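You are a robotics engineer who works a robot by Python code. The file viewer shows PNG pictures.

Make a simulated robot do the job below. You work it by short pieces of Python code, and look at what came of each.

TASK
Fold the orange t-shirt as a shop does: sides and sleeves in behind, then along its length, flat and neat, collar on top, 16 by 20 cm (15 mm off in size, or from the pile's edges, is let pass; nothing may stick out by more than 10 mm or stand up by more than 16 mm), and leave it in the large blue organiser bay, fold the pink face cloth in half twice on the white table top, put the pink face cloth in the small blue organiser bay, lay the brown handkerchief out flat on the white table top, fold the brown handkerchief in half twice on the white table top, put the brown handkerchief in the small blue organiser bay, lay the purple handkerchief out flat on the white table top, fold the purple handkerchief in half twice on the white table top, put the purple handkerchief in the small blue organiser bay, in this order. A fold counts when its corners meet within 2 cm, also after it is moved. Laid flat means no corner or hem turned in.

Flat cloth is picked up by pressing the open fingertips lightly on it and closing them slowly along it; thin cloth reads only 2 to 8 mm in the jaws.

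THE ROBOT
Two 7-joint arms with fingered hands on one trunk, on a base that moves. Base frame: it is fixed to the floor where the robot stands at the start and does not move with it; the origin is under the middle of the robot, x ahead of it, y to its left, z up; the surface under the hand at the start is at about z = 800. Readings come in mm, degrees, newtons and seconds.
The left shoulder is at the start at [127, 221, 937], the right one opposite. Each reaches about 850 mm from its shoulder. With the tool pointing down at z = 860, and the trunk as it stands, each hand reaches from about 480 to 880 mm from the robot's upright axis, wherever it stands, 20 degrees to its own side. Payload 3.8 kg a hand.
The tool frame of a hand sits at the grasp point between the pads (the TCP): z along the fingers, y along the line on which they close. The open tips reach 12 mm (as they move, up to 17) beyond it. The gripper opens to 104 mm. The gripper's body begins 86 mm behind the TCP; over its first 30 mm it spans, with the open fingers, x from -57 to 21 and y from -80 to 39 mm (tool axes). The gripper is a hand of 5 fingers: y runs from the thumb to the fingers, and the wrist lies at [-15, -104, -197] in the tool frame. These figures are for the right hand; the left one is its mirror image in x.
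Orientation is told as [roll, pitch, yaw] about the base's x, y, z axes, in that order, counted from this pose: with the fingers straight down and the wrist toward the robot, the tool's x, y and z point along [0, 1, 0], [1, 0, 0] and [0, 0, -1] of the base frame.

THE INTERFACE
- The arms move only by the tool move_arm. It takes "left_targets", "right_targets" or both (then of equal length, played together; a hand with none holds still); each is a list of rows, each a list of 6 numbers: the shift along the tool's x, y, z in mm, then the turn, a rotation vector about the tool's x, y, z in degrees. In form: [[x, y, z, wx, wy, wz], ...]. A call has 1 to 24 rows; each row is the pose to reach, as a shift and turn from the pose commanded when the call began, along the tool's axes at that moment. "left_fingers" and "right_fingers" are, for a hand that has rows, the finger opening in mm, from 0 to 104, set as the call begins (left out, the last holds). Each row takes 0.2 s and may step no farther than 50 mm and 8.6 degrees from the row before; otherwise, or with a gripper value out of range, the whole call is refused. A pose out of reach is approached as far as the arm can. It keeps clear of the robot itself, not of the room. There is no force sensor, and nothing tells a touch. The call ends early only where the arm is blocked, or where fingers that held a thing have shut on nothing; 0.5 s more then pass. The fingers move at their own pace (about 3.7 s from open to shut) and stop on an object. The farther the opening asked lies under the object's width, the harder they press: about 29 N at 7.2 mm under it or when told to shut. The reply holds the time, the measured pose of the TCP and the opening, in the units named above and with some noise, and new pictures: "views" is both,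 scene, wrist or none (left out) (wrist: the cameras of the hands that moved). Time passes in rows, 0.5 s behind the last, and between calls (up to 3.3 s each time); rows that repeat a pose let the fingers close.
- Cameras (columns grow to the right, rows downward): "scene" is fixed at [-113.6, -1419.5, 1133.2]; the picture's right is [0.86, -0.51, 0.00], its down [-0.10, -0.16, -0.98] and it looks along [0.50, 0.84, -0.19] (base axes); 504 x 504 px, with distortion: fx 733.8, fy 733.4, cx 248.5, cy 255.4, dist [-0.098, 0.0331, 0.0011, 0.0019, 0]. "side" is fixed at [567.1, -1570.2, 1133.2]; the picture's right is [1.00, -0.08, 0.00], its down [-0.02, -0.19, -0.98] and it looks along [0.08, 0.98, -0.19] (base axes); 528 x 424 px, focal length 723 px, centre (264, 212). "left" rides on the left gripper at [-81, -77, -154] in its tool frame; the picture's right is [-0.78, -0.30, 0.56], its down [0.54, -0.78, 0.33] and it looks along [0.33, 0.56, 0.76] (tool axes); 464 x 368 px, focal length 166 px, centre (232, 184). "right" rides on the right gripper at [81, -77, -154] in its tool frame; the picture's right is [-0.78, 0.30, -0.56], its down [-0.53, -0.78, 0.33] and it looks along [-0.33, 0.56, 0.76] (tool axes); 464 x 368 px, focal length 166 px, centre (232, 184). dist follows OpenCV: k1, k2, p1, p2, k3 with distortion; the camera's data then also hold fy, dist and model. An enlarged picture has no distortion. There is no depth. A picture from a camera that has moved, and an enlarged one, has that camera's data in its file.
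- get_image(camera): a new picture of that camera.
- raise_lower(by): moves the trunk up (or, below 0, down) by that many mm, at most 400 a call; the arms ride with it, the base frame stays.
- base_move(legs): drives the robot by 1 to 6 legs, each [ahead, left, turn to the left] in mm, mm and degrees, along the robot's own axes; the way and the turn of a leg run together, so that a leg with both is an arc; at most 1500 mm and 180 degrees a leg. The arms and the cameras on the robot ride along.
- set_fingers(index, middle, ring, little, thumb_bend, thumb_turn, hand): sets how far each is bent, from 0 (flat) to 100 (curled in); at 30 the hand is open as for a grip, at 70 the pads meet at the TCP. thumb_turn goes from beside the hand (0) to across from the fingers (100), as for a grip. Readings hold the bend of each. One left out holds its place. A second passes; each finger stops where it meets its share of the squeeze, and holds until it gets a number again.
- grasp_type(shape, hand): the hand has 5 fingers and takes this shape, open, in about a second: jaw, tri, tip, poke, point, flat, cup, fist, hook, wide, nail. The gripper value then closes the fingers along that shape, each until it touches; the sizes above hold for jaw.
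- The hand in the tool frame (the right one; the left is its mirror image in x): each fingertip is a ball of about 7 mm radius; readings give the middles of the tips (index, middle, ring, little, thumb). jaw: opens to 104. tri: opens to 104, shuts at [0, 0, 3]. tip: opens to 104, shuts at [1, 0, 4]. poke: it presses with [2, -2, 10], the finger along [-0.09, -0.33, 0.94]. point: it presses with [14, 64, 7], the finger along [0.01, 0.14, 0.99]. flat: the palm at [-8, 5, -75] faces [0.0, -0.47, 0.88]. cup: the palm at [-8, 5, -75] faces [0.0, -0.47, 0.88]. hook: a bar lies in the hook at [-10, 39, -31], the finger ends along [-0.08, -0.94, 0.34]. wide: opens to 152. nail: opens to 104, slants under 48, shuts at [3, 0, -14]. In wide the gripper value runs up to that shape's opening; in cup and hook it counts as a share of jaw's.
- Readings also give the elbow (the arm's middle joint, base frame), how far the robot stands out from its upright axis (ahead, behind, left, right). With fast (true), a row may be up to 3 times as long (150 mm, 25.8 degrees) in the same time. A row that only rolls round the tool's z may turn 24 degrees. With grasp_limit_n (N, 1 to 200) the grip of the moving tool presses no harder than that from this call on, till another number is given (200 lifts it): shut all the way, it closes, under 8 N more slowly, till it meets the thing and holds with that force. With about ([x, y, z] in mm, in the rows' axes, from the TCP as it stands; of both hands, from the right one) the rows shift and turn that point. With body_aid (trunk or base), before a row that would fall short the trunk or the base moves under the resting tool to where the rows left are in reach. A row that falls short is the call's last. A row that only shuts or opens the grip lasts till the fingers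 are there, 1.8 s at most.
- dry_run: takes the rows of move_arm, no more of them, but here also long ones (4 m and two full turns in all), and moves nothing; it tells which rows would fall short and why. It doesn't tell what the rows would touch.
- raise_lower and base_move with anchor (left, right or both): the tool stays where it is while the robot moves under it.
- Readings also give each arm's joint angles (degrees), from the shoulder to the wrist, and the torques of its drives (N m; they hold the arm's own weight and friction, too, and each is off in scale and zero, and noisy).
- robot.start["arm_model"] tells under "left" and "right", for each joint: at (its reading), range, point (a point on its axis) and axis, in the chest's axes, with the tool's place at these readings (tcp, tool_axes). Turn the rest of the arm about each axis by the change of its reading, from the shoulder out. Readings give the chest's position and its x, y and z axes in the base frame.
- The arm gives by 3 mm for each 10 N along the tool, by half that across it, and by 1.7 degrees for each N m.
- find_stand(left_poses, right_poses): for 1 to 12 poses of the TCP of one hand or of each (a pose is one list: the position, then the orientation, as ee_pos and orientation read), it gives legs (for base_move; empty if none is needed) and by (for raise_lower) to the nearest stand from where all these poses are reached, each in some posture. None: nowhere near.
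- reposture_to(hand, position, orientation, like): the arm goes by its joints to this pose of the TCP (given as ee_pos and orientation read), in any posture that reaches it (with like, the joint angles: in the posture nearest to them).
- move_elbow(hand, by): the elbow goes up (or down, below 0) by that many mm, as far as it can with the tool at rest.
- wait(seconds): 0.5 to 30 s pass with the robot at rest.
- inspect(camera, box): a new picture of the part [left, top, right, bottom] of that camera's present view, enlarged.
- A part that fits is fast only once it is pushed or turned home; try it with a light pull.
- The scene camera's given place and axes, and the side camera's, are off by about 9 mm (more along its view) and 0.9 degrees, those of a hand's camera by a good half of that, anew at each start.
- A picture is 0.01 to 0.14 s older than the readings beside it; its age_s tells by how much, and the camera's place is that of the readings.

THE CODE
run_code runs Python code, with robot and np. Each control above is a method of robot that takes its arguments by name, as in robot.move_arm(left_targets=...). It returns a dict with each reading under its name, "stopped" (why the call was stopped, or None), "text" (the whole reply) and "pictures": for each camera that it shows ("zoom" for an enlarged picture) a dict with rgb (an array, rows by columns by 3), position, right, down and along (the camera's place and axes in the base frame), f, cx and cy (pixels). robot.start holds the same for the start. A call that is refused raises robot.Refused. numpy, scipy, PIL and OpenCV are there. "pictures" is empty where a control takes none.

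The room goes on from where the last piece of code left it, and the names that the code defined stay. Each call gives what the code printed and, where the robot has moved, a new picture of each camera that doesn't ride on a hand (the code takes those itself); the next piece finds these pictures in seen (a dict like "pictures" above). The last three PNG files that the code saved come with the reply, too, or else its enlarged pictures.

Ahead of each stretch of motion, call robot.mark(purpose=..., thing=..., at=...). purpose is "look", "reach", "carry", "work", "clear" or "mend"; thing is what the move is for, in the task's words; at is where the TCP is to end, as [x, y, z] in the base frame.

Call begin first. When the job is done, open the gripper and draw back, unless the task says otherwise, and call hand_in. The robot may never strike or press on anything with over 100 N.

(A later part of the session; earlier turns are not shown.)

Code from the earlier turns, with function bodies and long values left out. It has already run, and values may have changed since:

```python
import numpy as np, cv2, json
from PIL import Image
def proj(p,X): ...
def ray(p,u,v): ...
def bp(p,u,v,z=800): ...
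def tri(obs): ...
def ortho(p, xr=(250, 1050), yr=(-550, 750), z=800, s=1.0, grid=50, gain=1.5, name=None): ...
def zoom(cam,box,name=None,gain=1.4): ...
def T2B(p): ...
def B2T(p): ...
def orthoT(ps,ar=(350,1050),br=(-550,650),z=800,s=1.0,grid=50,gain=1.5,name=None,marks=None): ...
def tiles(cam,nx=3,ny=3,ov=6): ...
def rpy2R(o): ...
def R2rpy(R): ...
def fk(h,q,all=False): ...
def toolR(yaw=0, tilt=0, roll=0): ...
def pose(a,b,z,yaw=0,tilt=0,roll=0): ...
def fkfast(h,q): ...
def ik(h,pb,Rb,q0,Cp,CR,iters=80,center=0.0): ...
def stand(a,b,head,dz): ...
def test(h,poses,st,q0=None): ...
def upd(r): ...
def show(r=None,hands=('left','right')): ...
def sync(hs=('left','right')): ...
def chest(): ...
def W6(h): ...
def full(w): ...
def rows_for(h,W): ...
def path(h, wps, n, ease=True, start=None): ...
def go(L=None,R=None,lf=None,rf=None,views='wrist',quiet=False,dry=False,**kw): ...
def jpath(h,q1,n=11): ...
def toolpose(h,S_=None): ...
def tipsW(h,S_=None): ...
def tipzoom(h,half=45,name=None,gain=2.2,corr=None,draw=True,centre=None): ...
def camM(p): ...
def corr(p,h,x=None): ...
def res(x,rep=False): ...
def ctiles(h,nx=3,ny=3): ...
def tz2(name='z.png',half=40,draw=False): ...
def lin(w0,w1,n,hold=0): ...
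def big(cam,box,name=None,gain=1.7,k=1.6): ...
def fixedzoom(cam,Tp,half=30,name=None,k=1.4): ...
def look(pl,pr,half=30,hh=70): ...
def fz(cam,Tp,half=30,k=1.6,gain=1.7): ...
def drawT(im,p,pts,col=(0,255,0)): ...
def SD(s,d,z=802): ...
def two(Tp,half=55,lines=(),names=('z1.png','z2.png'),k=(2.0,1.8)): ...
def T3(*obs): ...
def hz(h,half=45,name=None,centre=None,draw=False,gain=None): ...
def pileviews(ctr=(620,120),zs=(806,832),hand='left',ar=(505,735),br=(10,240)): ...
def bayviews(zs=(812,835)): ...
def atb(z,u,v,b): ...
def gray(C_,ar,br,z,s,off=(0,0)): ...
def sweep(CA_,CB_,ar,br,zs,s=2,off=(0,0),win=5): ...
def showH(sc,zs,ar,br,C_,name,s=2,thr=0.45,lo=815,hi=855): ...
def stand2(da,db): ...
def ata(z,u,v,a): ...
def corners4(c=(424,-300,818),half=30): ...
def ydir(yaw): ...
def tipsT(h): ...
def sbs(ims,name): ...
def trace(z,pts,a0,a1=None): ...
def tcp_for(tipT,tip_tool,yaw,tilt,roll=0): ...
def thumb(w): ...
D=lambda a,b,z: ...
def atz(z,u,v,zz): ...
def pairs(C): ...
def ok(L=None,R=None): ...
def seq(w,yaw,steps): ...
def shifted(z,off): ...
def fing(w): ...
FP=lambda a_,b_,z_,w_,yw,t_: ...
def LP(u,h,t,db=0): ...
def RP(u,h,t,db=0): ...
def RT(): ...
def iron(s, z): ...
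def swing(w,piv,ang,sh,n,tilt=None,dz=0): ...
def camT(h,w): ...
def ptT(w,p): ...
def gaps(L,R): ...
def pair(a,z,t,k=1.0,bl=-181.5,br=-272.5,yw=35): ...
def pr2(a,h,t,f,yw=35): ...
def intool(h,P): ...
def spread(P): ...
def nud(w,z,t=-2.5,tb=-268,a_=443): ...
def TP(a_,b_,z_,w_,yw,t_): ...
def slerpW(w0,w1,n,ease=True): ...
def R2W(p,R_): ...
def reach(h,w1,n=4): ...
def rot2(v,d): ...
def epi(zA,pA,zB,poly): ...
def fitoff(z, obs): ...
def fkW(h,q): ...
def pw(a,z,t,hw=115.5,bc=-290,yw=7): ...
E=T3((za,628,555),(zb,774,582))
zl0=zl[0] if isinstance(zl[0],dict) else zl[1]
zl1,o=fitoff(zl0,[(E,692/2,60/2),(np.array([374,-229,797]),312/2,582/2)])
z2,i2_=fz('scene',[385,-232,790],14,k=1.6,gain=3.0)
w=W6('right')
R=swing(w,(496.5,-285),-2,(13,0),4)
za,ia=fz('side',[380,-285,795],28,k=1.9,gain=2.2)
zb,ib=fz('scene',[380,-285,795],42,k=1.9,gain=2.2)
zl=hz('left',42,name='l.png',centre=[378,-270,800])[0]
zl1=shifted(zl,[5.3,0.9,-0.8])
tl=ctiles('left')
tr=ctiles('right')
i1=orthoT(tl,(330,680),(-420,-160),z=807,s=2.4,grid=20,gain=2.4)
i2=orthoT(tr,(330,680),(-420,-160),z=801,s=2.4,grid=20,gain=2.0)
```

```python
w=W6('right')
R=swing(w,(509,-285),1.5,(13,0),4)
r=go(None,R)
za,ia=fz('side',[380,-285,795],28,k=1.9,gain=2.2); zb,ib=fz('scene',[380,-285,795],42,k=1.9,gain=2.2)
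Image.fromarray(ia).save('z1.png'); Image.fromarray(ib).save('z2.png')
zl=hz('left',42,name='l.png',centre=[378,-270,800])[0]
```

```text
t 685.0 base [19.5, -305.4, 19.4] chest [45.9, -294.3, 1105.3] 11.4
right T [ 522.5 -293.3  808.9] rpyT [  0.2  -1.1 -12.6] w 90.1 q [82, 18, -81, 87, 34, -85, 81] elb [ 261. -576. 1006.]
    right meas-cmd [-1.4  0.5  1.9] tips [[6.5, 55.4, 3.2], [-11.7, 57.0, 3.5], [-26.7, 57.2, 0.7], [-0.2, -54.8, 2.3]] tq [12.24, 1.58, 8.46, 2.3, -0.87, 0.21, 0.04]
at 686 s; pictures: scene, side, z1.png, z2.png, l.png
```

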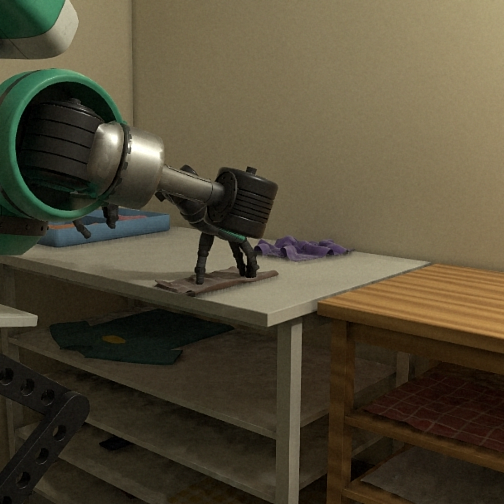

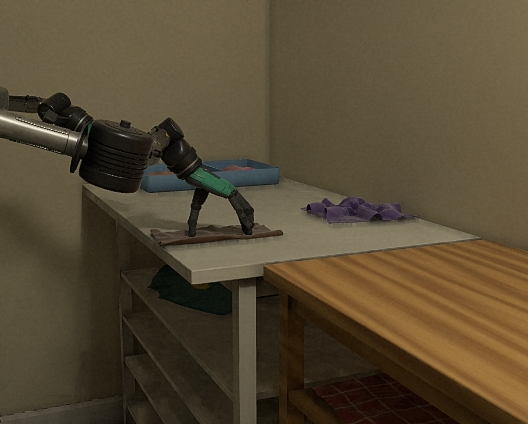

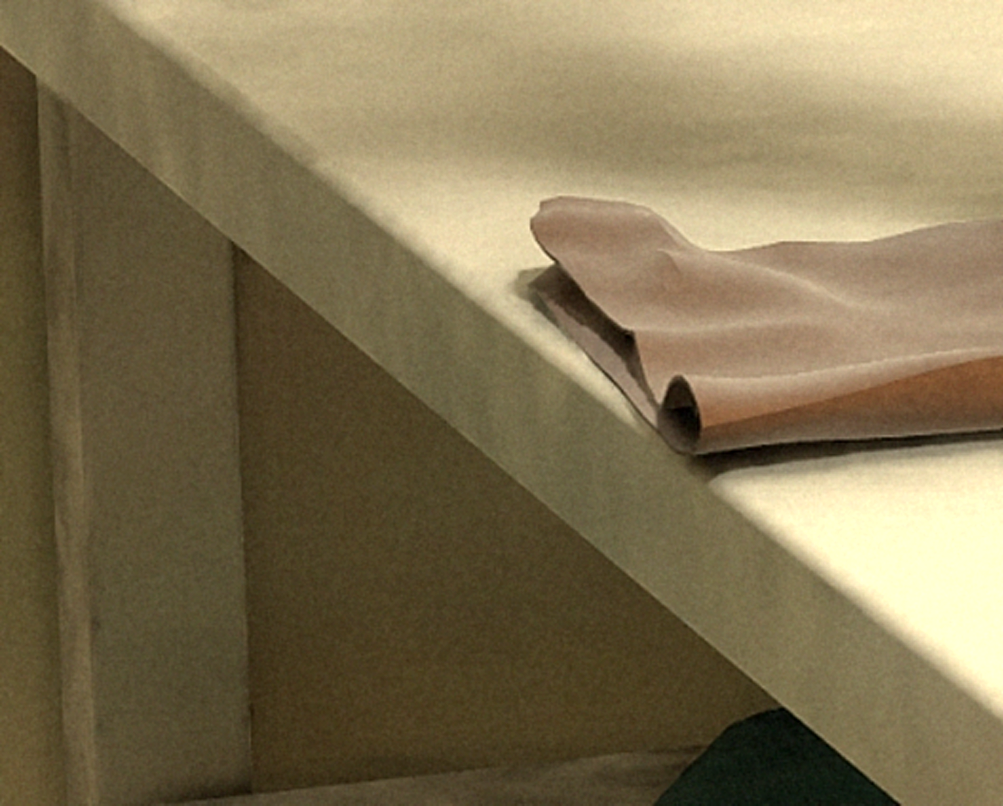

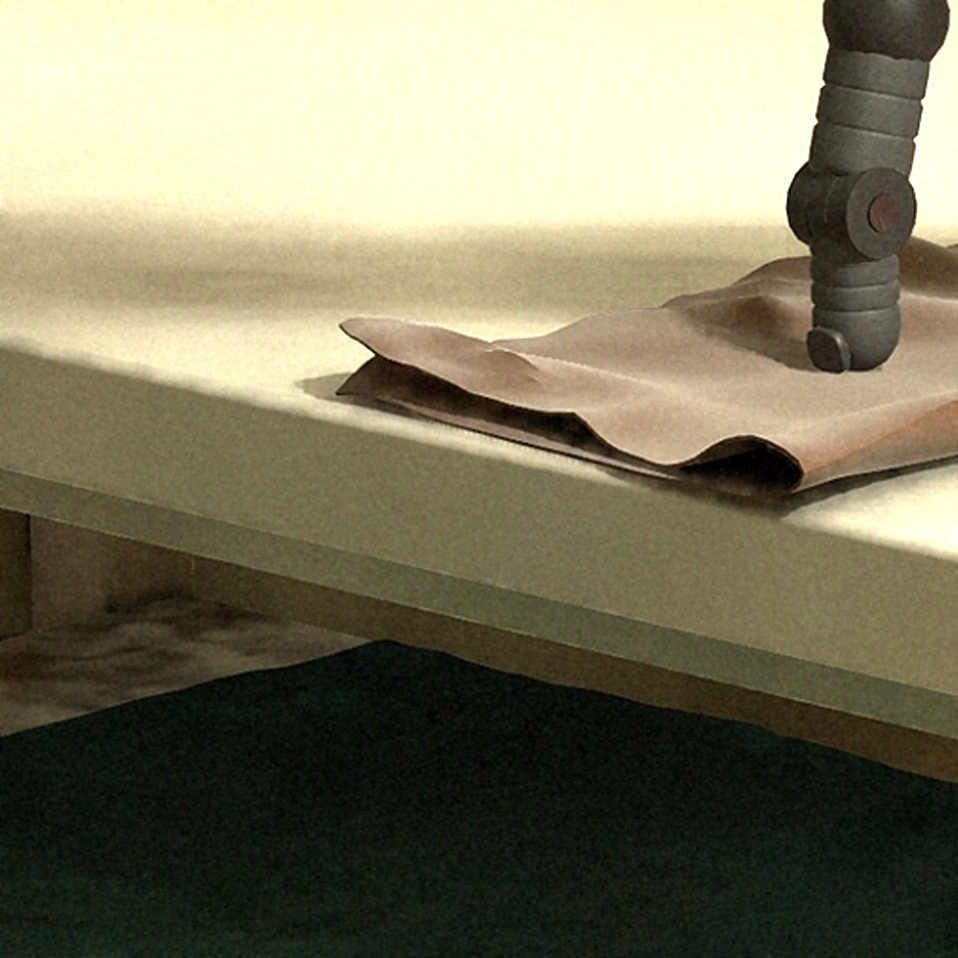

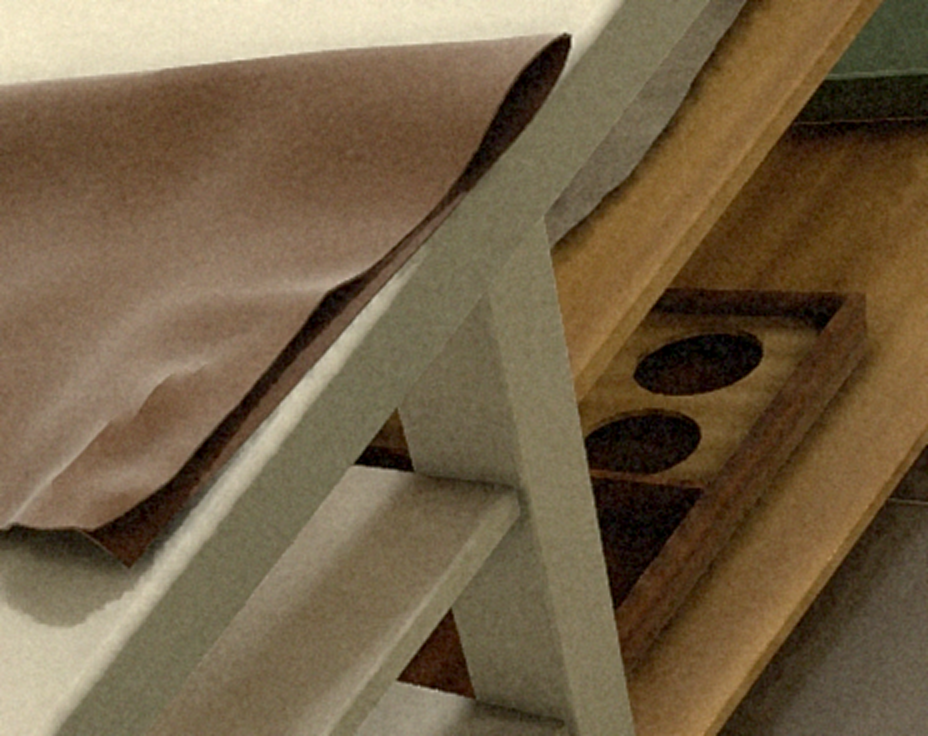

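```python
A_=T3((za,530,285),(zb,336,394)); D_=T3((za,543,202),(zb,340,325)); E=T3((za,702,430),(zb,805,478))
robot.mark(purpose="reach",thing="brown handkerchief",at=T2B([400,-335,815]).tolist())
gl=FP(421,-238,835,40,-35,38); gr=FP(408,-324,829,40,35,38)
print(gl,gr)
w=W6('right')
R=path('right',[w+[0,0,14,0,0,0],[490,-310,850,0,8,0],[420,-345,855,26,28,0],gr],20)
L=path('left',[[390,-110,890,-32,30,0],[392,-190,850,-35,37,0],gl],20)
print(ok(L,R),gaps(L,R))
print(np.round([ptT(x,thumb(max(40,96-5.6*i)))for i,x in enumerate(R)]))
```

```text
[ 399.6 -225.   798.1] [array([-0.4, -0.8]), array([0.6, 0.3])]
[ 402.3 -223.3  809.9] [array([-0.4, -0.9]), array([0.6, 0.5])]
[ 389.6 -352.   805.3] [array([-0.5, -0.5]), array([0.6, 0.1])]
[ 401.10235141 -224.06751646  821.09822015  -35.           38.
    0.        ] [ 388.10235141 -337.93248354  815.09822015   35.           38.
    0.        ]
(True, 'every row is in reach\nleft fingertips at the last pose, as now bent (base frame): [[473.0, -94.0, 835.0], [478.0, -78.0, 835.0], [480.0, -61.0, 838.0], [479.0, ') [130, 128, 125, 121, 120, 120, 123, 128, 138, 150, 162, 164, 152, 140, 128, 117, 107, 98, 91, 85]
[[ 470. -281.  814.]
 [ 472. -283.  821.]
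 [ 471. -286.  828.]
 [ 467. -292.  834.]
 [ 460. -299.  838.]
 [ 453. -307.  841.]
 [ 447. -313.  841.]
 [ 442. -321.  841.]
 [ 436. -328.  842.]
 [ 430. -336.  842.]
 [ 423. -343.  842.]
 [ 415. -349.  841.]
 [ 407. -353.  840.]
 [ 400. -355.  839.]
 [ 394. -355.  836.]
 [ 388. -355.  829.]
 [ 383. -354.  820.]
 [ 378. -352.  810.]
 [ 375. -351.  802.]
 [ 372. -349.  795.]]
at 686 s; pictures: scene, side
```

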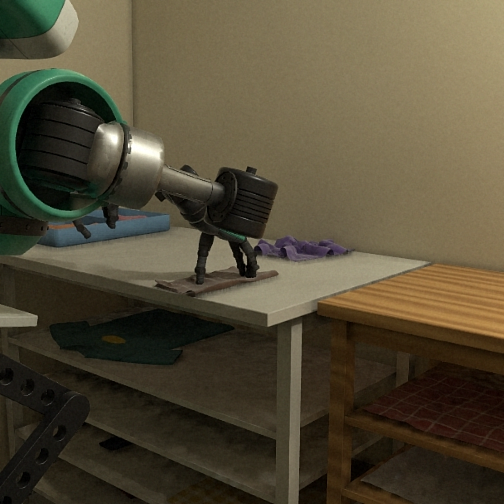

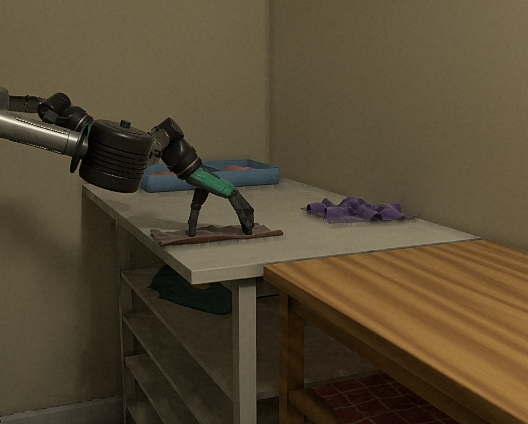

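```python
gl=FP(423,-237,832,46,-35,38); gr=FP(406,-331,828,46,35,38)
w=W6('right')
R=path('right',[w+[0,0,14,0,0,0],[490,-310,850,0,8,0],[418,-348,855,26,28,0],gr],19)
L=path('left',[[390,-110,890,-32,30,0],[390,-190,850,-35,37,0],gl],19)
print(ok(L,R),gaps(L,R))
r=go(L,R,lf=46,rf=46)
tl=ctiles('left'); tr=ctiles('right')
i1=orthoT(tl,(340,480),(-400,-170),z=807,s=3.5,grid=10,gain=2.4)
i2=orthoT(tr,(340,480),(-400,-170),z=801,s=3.5,grid=10,gain=2.0)
sbs([i1,i2],'o.png')
za,ia=fz('side',[390,-285,800],34,k=1.9,gain=2.2); zb,ib=fz('scene',[390,-285,800],50,k=1.9,gain=2.2)
Image.fromarray(ia).save('z1.png'); Image.fromarray(ib).save('z2.png')
print(np.round(tipsT('left'),1),np.round(tipsT('right'),1))
```

```text
(True, 'every row is in reach\nleft fingertips at the last pose, as now bent (base frame): [[473.0, -92.0, 830.0], [477.0, -76.0, 830.0], [480.0, -59.0, 833.0], [478.0, ') [130, 128, 124, 121, 120, 121, 125, 133, 145, 159, 168, 157, 145, 133, 122, 113, 106, 100, 96]
t 693.0 base [19.5, -305.4, 19.4] chest [46.2, -294.1, 1105.0] 11.4
left T [ 401.1 -222.2  816.5] rpyT [ -0.  -38.1 -35.1] w 44.6 q [91, 64, -117, 129, -37, -37, 111] elb [ 131.  179. 1056.]
right T [ 383.5 -345.8  813.2] rpyT [ -0.1 -38.1  35.1] w 46.6 q [59, 65, -86, 132, -30, -35, 92] elb [ 101. -766.  997.]
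    left meas-cmd [-0.1 -0.5  0.2] tips [[-5.8, 30.8, 3.3], [11.4, 29.0, 3.6], [28.7, 30.4, -0.8], [0.1, -30.5, 2.5]] tq [6.73, 0.28, 7.92, 1.67, -0.84, -0.23, -0.03]
    right meas-cmd [-0.7  0.5  0.9] tips [[6.0, 29.7, 3.9], [-11.3, 29.6, 4.0], [-26.2, 31.3, -0.1], [-0.5, -30.9, 2.7]] tq [7.79, 3.51, 7.83, 5.44, -0.61, -0.06, -0.04]
[[ 419.3 -242.   832.9]
 [ 428.2 -227.3  831.6]
 [ 436.8 -212.2  835.9]
 [ 440.3 -196.7  845.9]
 [ 382.8 -209.2  795.7]] [[ 401.2 -326.1  828.4]
 [ 411.1 -340.2  828.3]
 [ 418.7 -353.1  832.6]
 [ 422.6 -370.5  842.4]
 [ 365.3 -359.2  792. ]]
at 693 s; pictures: scene, side, o.png, z1.png, z2.png
```

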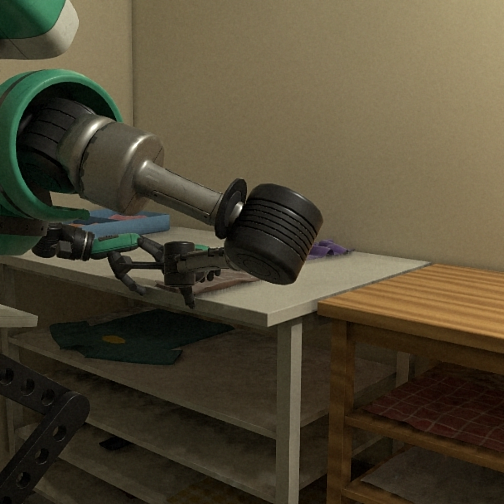

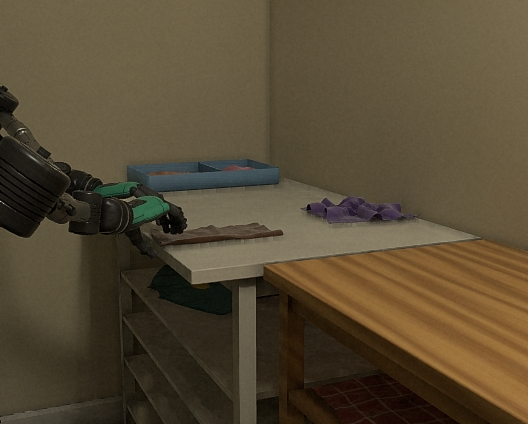

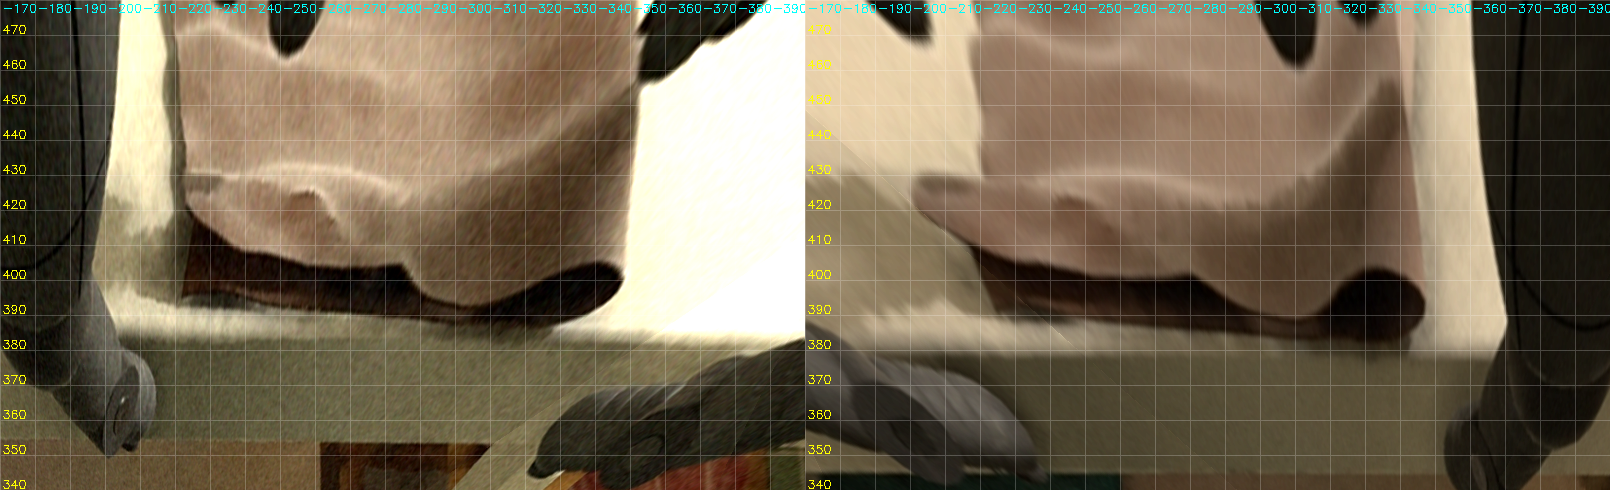

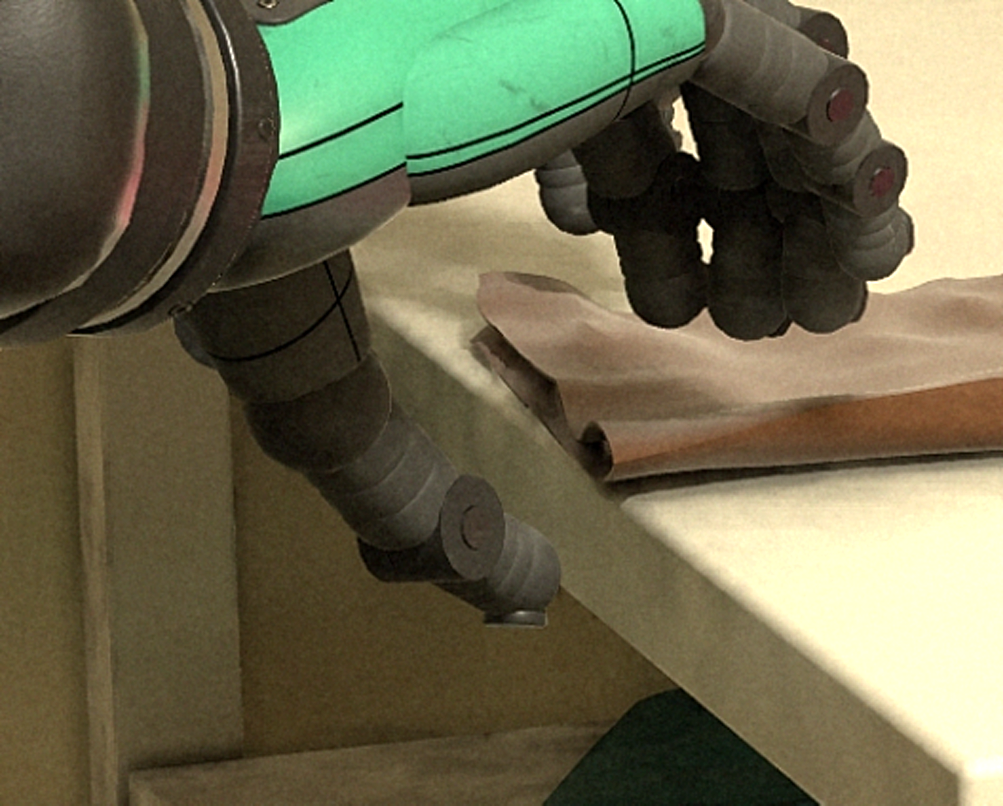

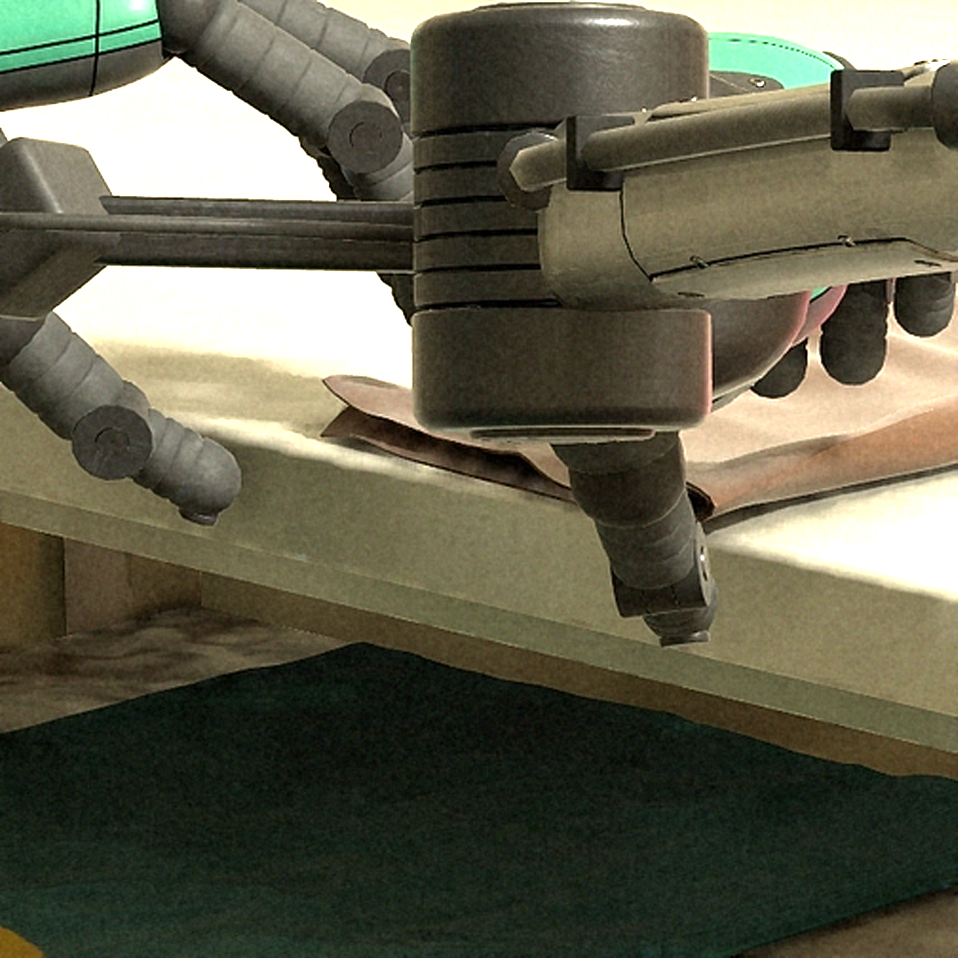

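```python
T3((za,527,578),(zb,680,605)); T3((za,663,290),(zb,778,370)); T3((za,747,303),(zb,853,352))
for bb in (-215,-212,-209): print(atb(zb,207,482,bb))
# table edge in fixed frame
for (u,v) in [(400,335),(700,560),(900,735)]: print(atz(za,u,v,797.5))
for (u,v) in [(100,395),(330,445),(800,560)]: print(atz(zb,u,v,797.5))
```

```text
[ 372.7 -358.9  789.3] [array([-0.3, -2.2]), array([0.6, 1.6])]
[ 395.2 -364.3  834.8] [array([-0.6,  4.9]), array([ 0.3, -4.3])]
[ 406.3 -374.3  835.9] [array([-0.1, -8.5]), array([0.9, 6.7])]
[ 376. -215.  791.]
[ 379. -212.  790.]
[ 382. -209.  789.]
[ 389.8 -212.6  797.5]
[ 392.2 -391.8  797.5]
[ 389.3 -505.   797.5]
[ 395.9 -158.   797.5]
[ 397.1 -230.5  797.5]
[ 391.9 -373.2  797.5]
at 693 s; pictures: none, as the robot has not moved
```

```python
robot.mark(purpose="reach",thing="brown handkerchief",at=T2B([385,-340,798]).tolist())
L=[FP(424,-237.5,z,46,-35,38) for z in (824,816,812.3,811.8)]; R=[FP(405,-332,z,46,35,38) for z in (820,812,808,807.3)]
r=go(L,R,quiet=False)
print(np.round(tipsT('left'),1),np.round(tipsT('right'),1))
za,ia=fz('side',[390,-285,800],34,k=1.9,gain=2.2)
Image.fromarray(ia).save('z1.png')
zl=hz('left',45,name='l.png',centre=[405,-240,805]); zr=hz('right',45,name='r.png',centre=[390,-330,803])
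```

```text
t 694.0 base [19.5, -305.4, 19.4] chest [46.2, -294.2, 1105.0] 11.4
left T [ 402.2 -222.8  796.5] rpyT [  0.1 -38.1 -35.1] w 44.8 q [87, 62, -117, 126, -41, -37, 113] elb [ 135.  174. 1045.]
right T [ 382.3 -346.5  792.4] rpyT [ -0.1 -38.1  35.1] w 46.6 q [55, 64, -86, 129, -36, -34, 95] elb [  99. -763.  987.]
    left meas-cmd [ 0.  -0.6  0.4] tips [[-5.8, 30.8, 3.3], [11.4, 29.0, 3.6], [28.7, 30.4, -0.8], [0.1, -30.5, 2.5]] tq [6.44, 0.56, 7.95, 2.12, -0.94, -0.33, 0.05]
    right meas-cmd [-0.8  0.8  0.8] tips [[6.0, 29.7, 3.9], [-11.3, 29.6, 4.0], [-26.2, 31.3, -0.1], [-0.5, -30.9, 2.7]] tq [6.71, 3.85, 8.39, 5.84, -0.69, 0.0, 0.13]
[[ 420.4 -242.6  812.9]
 [ 429.2 -227.8  811.6]
 [ 437.8 -212.7  815.9]
 [ 441.4 -197.3  826. ]
 [ 383.9 -209.8  775.7]] [[ 400.  -326.7  807.6]
 [ 409.9 -340.9  807.5]
 [ 417.5 -353.8  811.8]
 [ 421.4 -371.1  821.6]
 [ 364.1 -359.9  771.2]]
at 694 s; pictures: scene, side, z1.png, l.png, r.png
```

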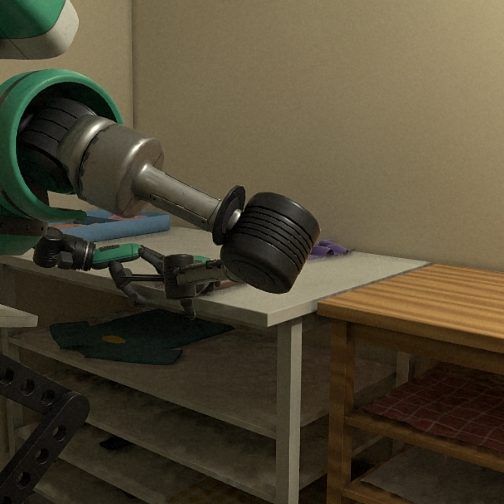

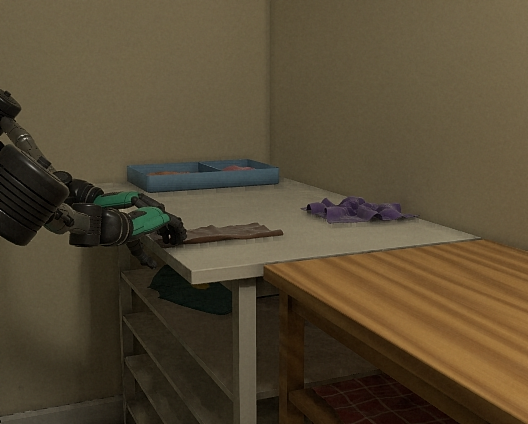

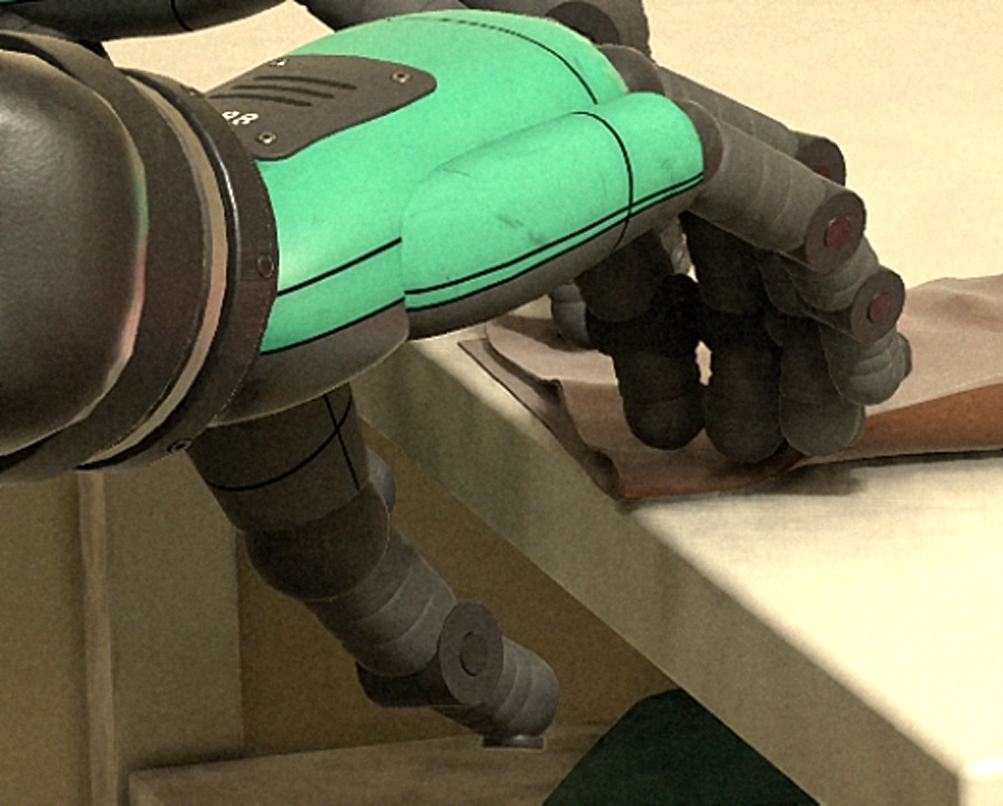

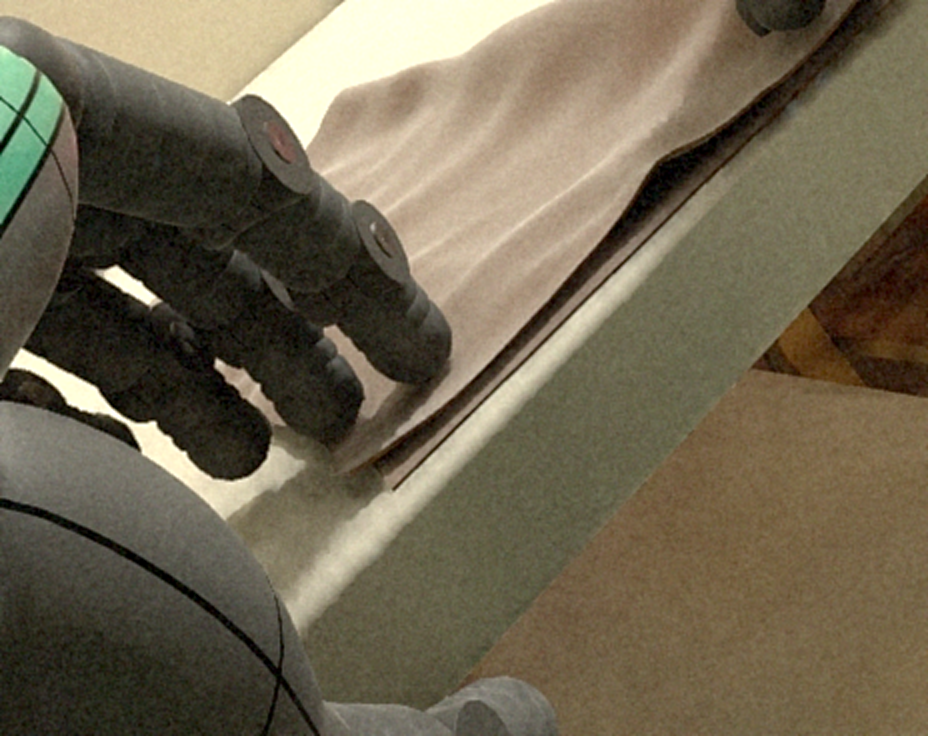

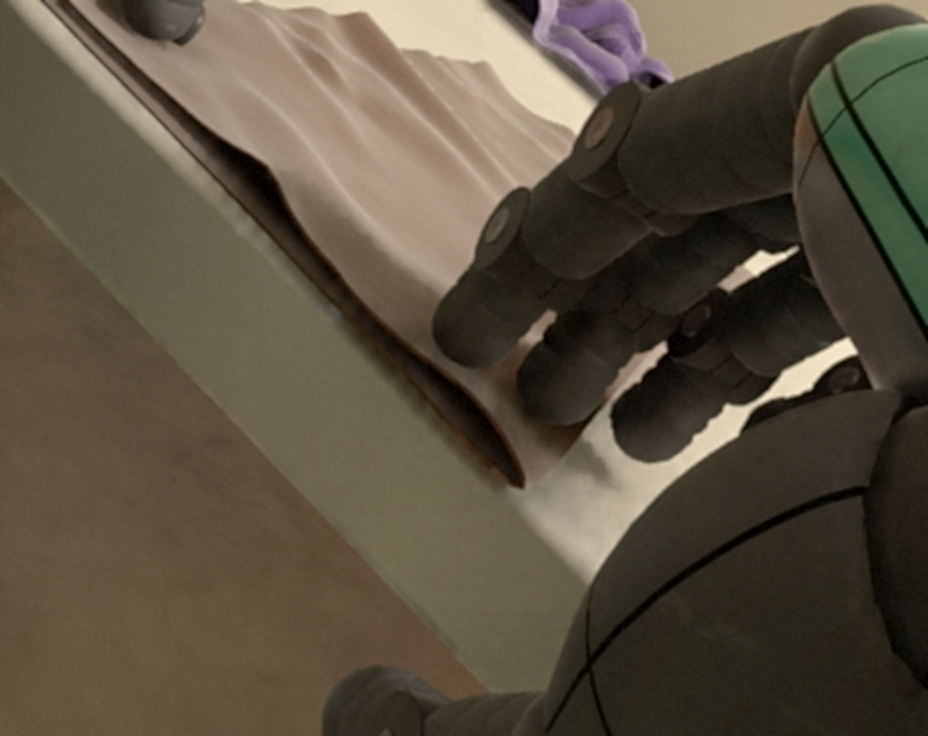

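```python
L=[FP(424,-237.5,811.2,46,-35,38)]; R=[FP(405,-332,806.3,46,35,38)]
r=go(L,R,quiet=True,views=None)
L=[];R=[]
for i in range(1,7):
    t=i/6; w=max(30,46-5.6*i)
    L.append(FP(424-23*t,-237.5,811.2,w,-35,38)); R.append(FP(405-16.5*t,-332,806.3,w,35,38))
r=go(L,R,lf=30,rf=30)
print(np.round(tipsT('left'),1),np.round(tipsT('right'),1))
za,ia=fz('side',[385,-285,800],30,k=1.9,gain=2.2); zb,ib=fz('scene',[385,-285,795],45,k=1.6,gain=2.2)
sbs([ia,ib],'z1.png')
zl=hz('left',45,name='l.png',centre=[390,-240,800]); zr=hz('right',45,name='r.png',centre=[378,-330,798])
```

```text
t 696.2 base [19.5, -305.4, 19.4] chest [46.2, -294.2, 1105.0] 11.4
left T [ 384.  -225.7  800.5] rpyT [  0.1 -38.1 -35.1] w 31.0 q [86, 64, -117, 130, -41, -39, 111] elb [ 129.  179. 1044.]
right T [ 371.  -343.9  795.9] rpyT [ -0.1 -38.2  35. ] w 29.8 q [54, 64, -86, 132, -36, -36, 94] elb [  96. -764.  987.]
    left meas-cmd [-0.3  0.1  0.1] tips [[-5.8, 21.8, 3.9], [10.7, 23.3, 4.1], [28.3, 22.5, 0.5], [-0.7, -22.6, 2.0]] tq [5.89, 0.66, 6.92, 2.17, -0.74, -0.14, 0.04]
    right meas-cmd [-0.8 -0.3  0.4] tips [[6.0, 22.9, 3.9], [-11.0, 22.2, 3.8], [-27.2, 21.9, 1.2], [-0.1, -23.5, 3.5]] tq [6.99, 3.83, 7.59, 5.71, -0.62, 0.04, 0.06]
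[[ 396.7 -241.7  810.9]
 [ 407.3 -229.   811.7]
 [ 415.  -212.9  814. ]
 [ 418.  -197.2  825. ]
 [ 370.1 -216.8  785. ]] [[ 384.3 -327.3  807. ]
 [ 393.6 -341.6  806.7]
 [ 401.3 -355.9  808.5]
 [ 404.5 -372.5  820.6]
 [ 357.7 -353.4  778.6]]
at 696 s; pictures: scene, side, z1.png, l.png, r.png
```

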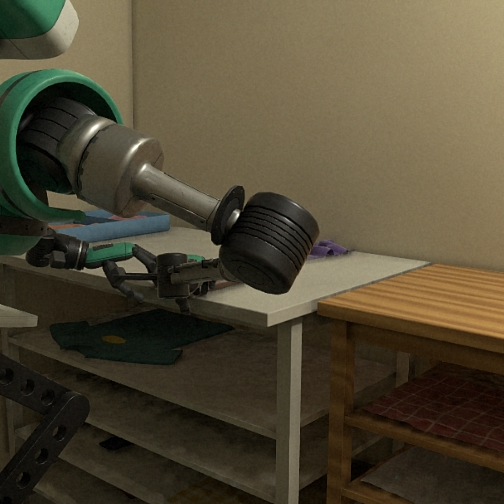

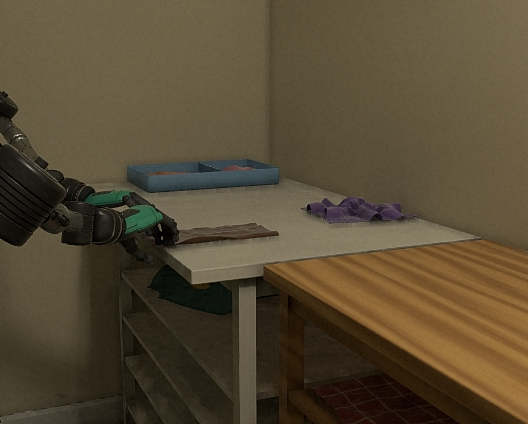

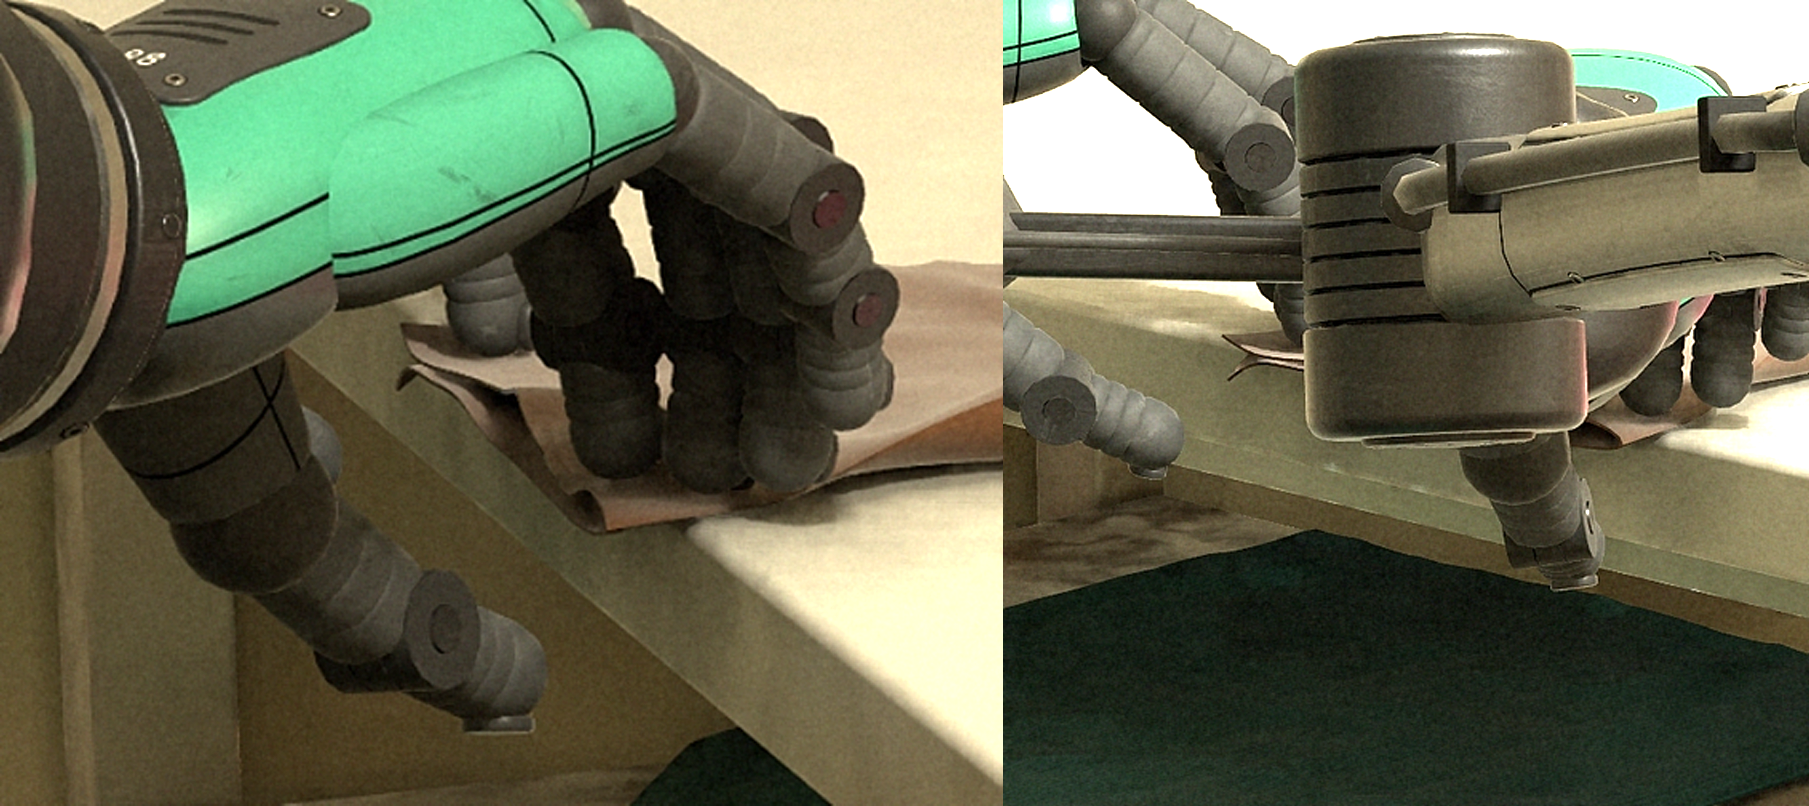

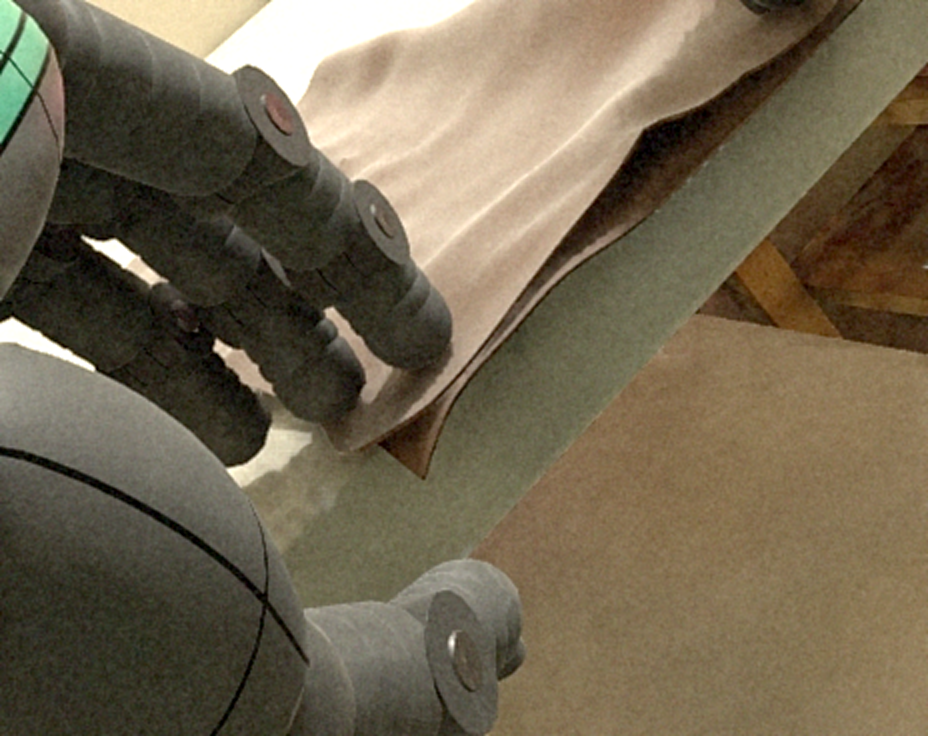

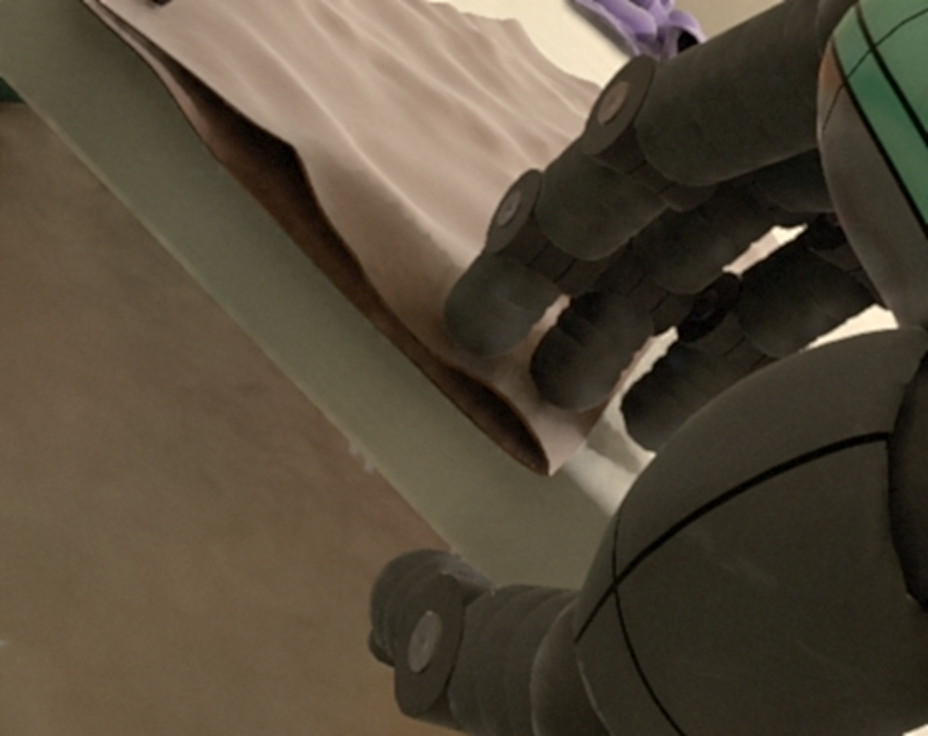

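```python
T3((za,397,392),(zb,225,379)); T3((za,400,324),(zb,220,335)); T3((za,606,531),(zb,1622-1003,446))
print(atz(za,690,527,797.5))
T3((za,618,440),(zb,1653-1003,388)); T3((za,503,688),(zb,1577-1003,550))
```

```text
[ 381.9 -228.5  791.5] [array([-0.3, -3.6]), array([0.6, 2.2])]
[ 383.6 -225.3  801.1] [array([-0.4, -1.6]), array([0.5, 0.9])]
[ 380.4 -354.4  797.7] [array([-0.4, -1.7]), array([0.5, 0.9])]
[ 392.  -357.   797.5]
[ 379.8 -364.2  812.6] [array([-0.6,  2.6]), array([ 0.4, -2. ])]
[ 363.9 -357.3  778. ] [array([-0.1, -7.8]), array([0.8, 5. ])]
at 696 s; pictures: none, as the robot has not moved
```

```python
L=[FP(a_,-237.5,z_,30,-35,38) for a_,z_ in[(401,816),(405,817),(408,816),(408,811),(408,810.8),(405,810.8),(402,810.8),(399.5,811)]]
R=[FP(a_,b_,z_,30,35,38) for a_,b_,z_ in[(388.5,-332,811),(392,-333,812),(395.5,-334,811),(395.5,-334,806.1),(395.5,-334,805.9),(392.5,-334,805.9),(389.5,-334,805.9),(387,-334,806.1)]]
r=go(L,R)
print(np.round(tipsT('left'),1),np.round(tipsT('right'),1))
za,ia=fz('side',[385,-285,800],30,k=1.9,gain=2.2); zb,ib=fz('scene',[385,-285,795],45,k=1.6,gain=2.2)
sbs([ia,ib],'z1.png')
zl=hz('left',45,name='l.png',centre=[390,-240,800]); zr=hz('right',45,name='r.png',centre=[378,-330,798])
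```

```text
t 698.3 base [19.5, -305.4, 19.4] chest [46.0, -294.3, 1106.1] 11.4
left T [ 382.8 -226.3  800.8] rpyT [  0.1 -38.1 -35.1] w 30.9 q [87, 63, -118, 130, -41, -40, 112] elb [ 130.  178. 1047.]
right T [ 369.4 -345.7  795.9] rpyT [ -0.1 -38.1  35. ] w 29.8 q [55, 65, -87, 132, -37, -36, 95] elb [  95. -765.  991.]
    left meas-cmd [-0.  -0.4  0.6] tips [[-5.8, 21.8, 3.9], [10.7, 23.3, 4.1], [28.3, 22.5, 0.5], [1.0, -21.9, 3.0]] tq [5.75, 0.52, 7.23, 2.27, -0.76, -0.2, 0.03]
    right meas-cmd [-1.  -0.   0.6] tips [[6.0, 22.9, 3.9], [-11.0, 22.2, 3.8], [-27.2, 21.9, 1.2], [-0.1, -23.5, 3.5]] tq [6.64, 4.54, 7.66, 5.86, -0.66, 0.05, 0.08]
[[ 395.5 -242.2  811.2]
 [ 406.  -229.5  812. ]
 [ 413.8 -213.4  814.3]
 [ 416.8 -197.7  825.3]
 [ 370.8 -216.6  784.9]] [[ 382.7 -329.1  807. ]
 [ 391.9 -343.3  806.6]
 [ 399.7 -357.7  808.5]
 [ 402.9 -374.2  820.6]
 [ 356.1 -355.1  778.6]]
at 698 s; pictures: scene, side, z1.png, l.png, r.png
```

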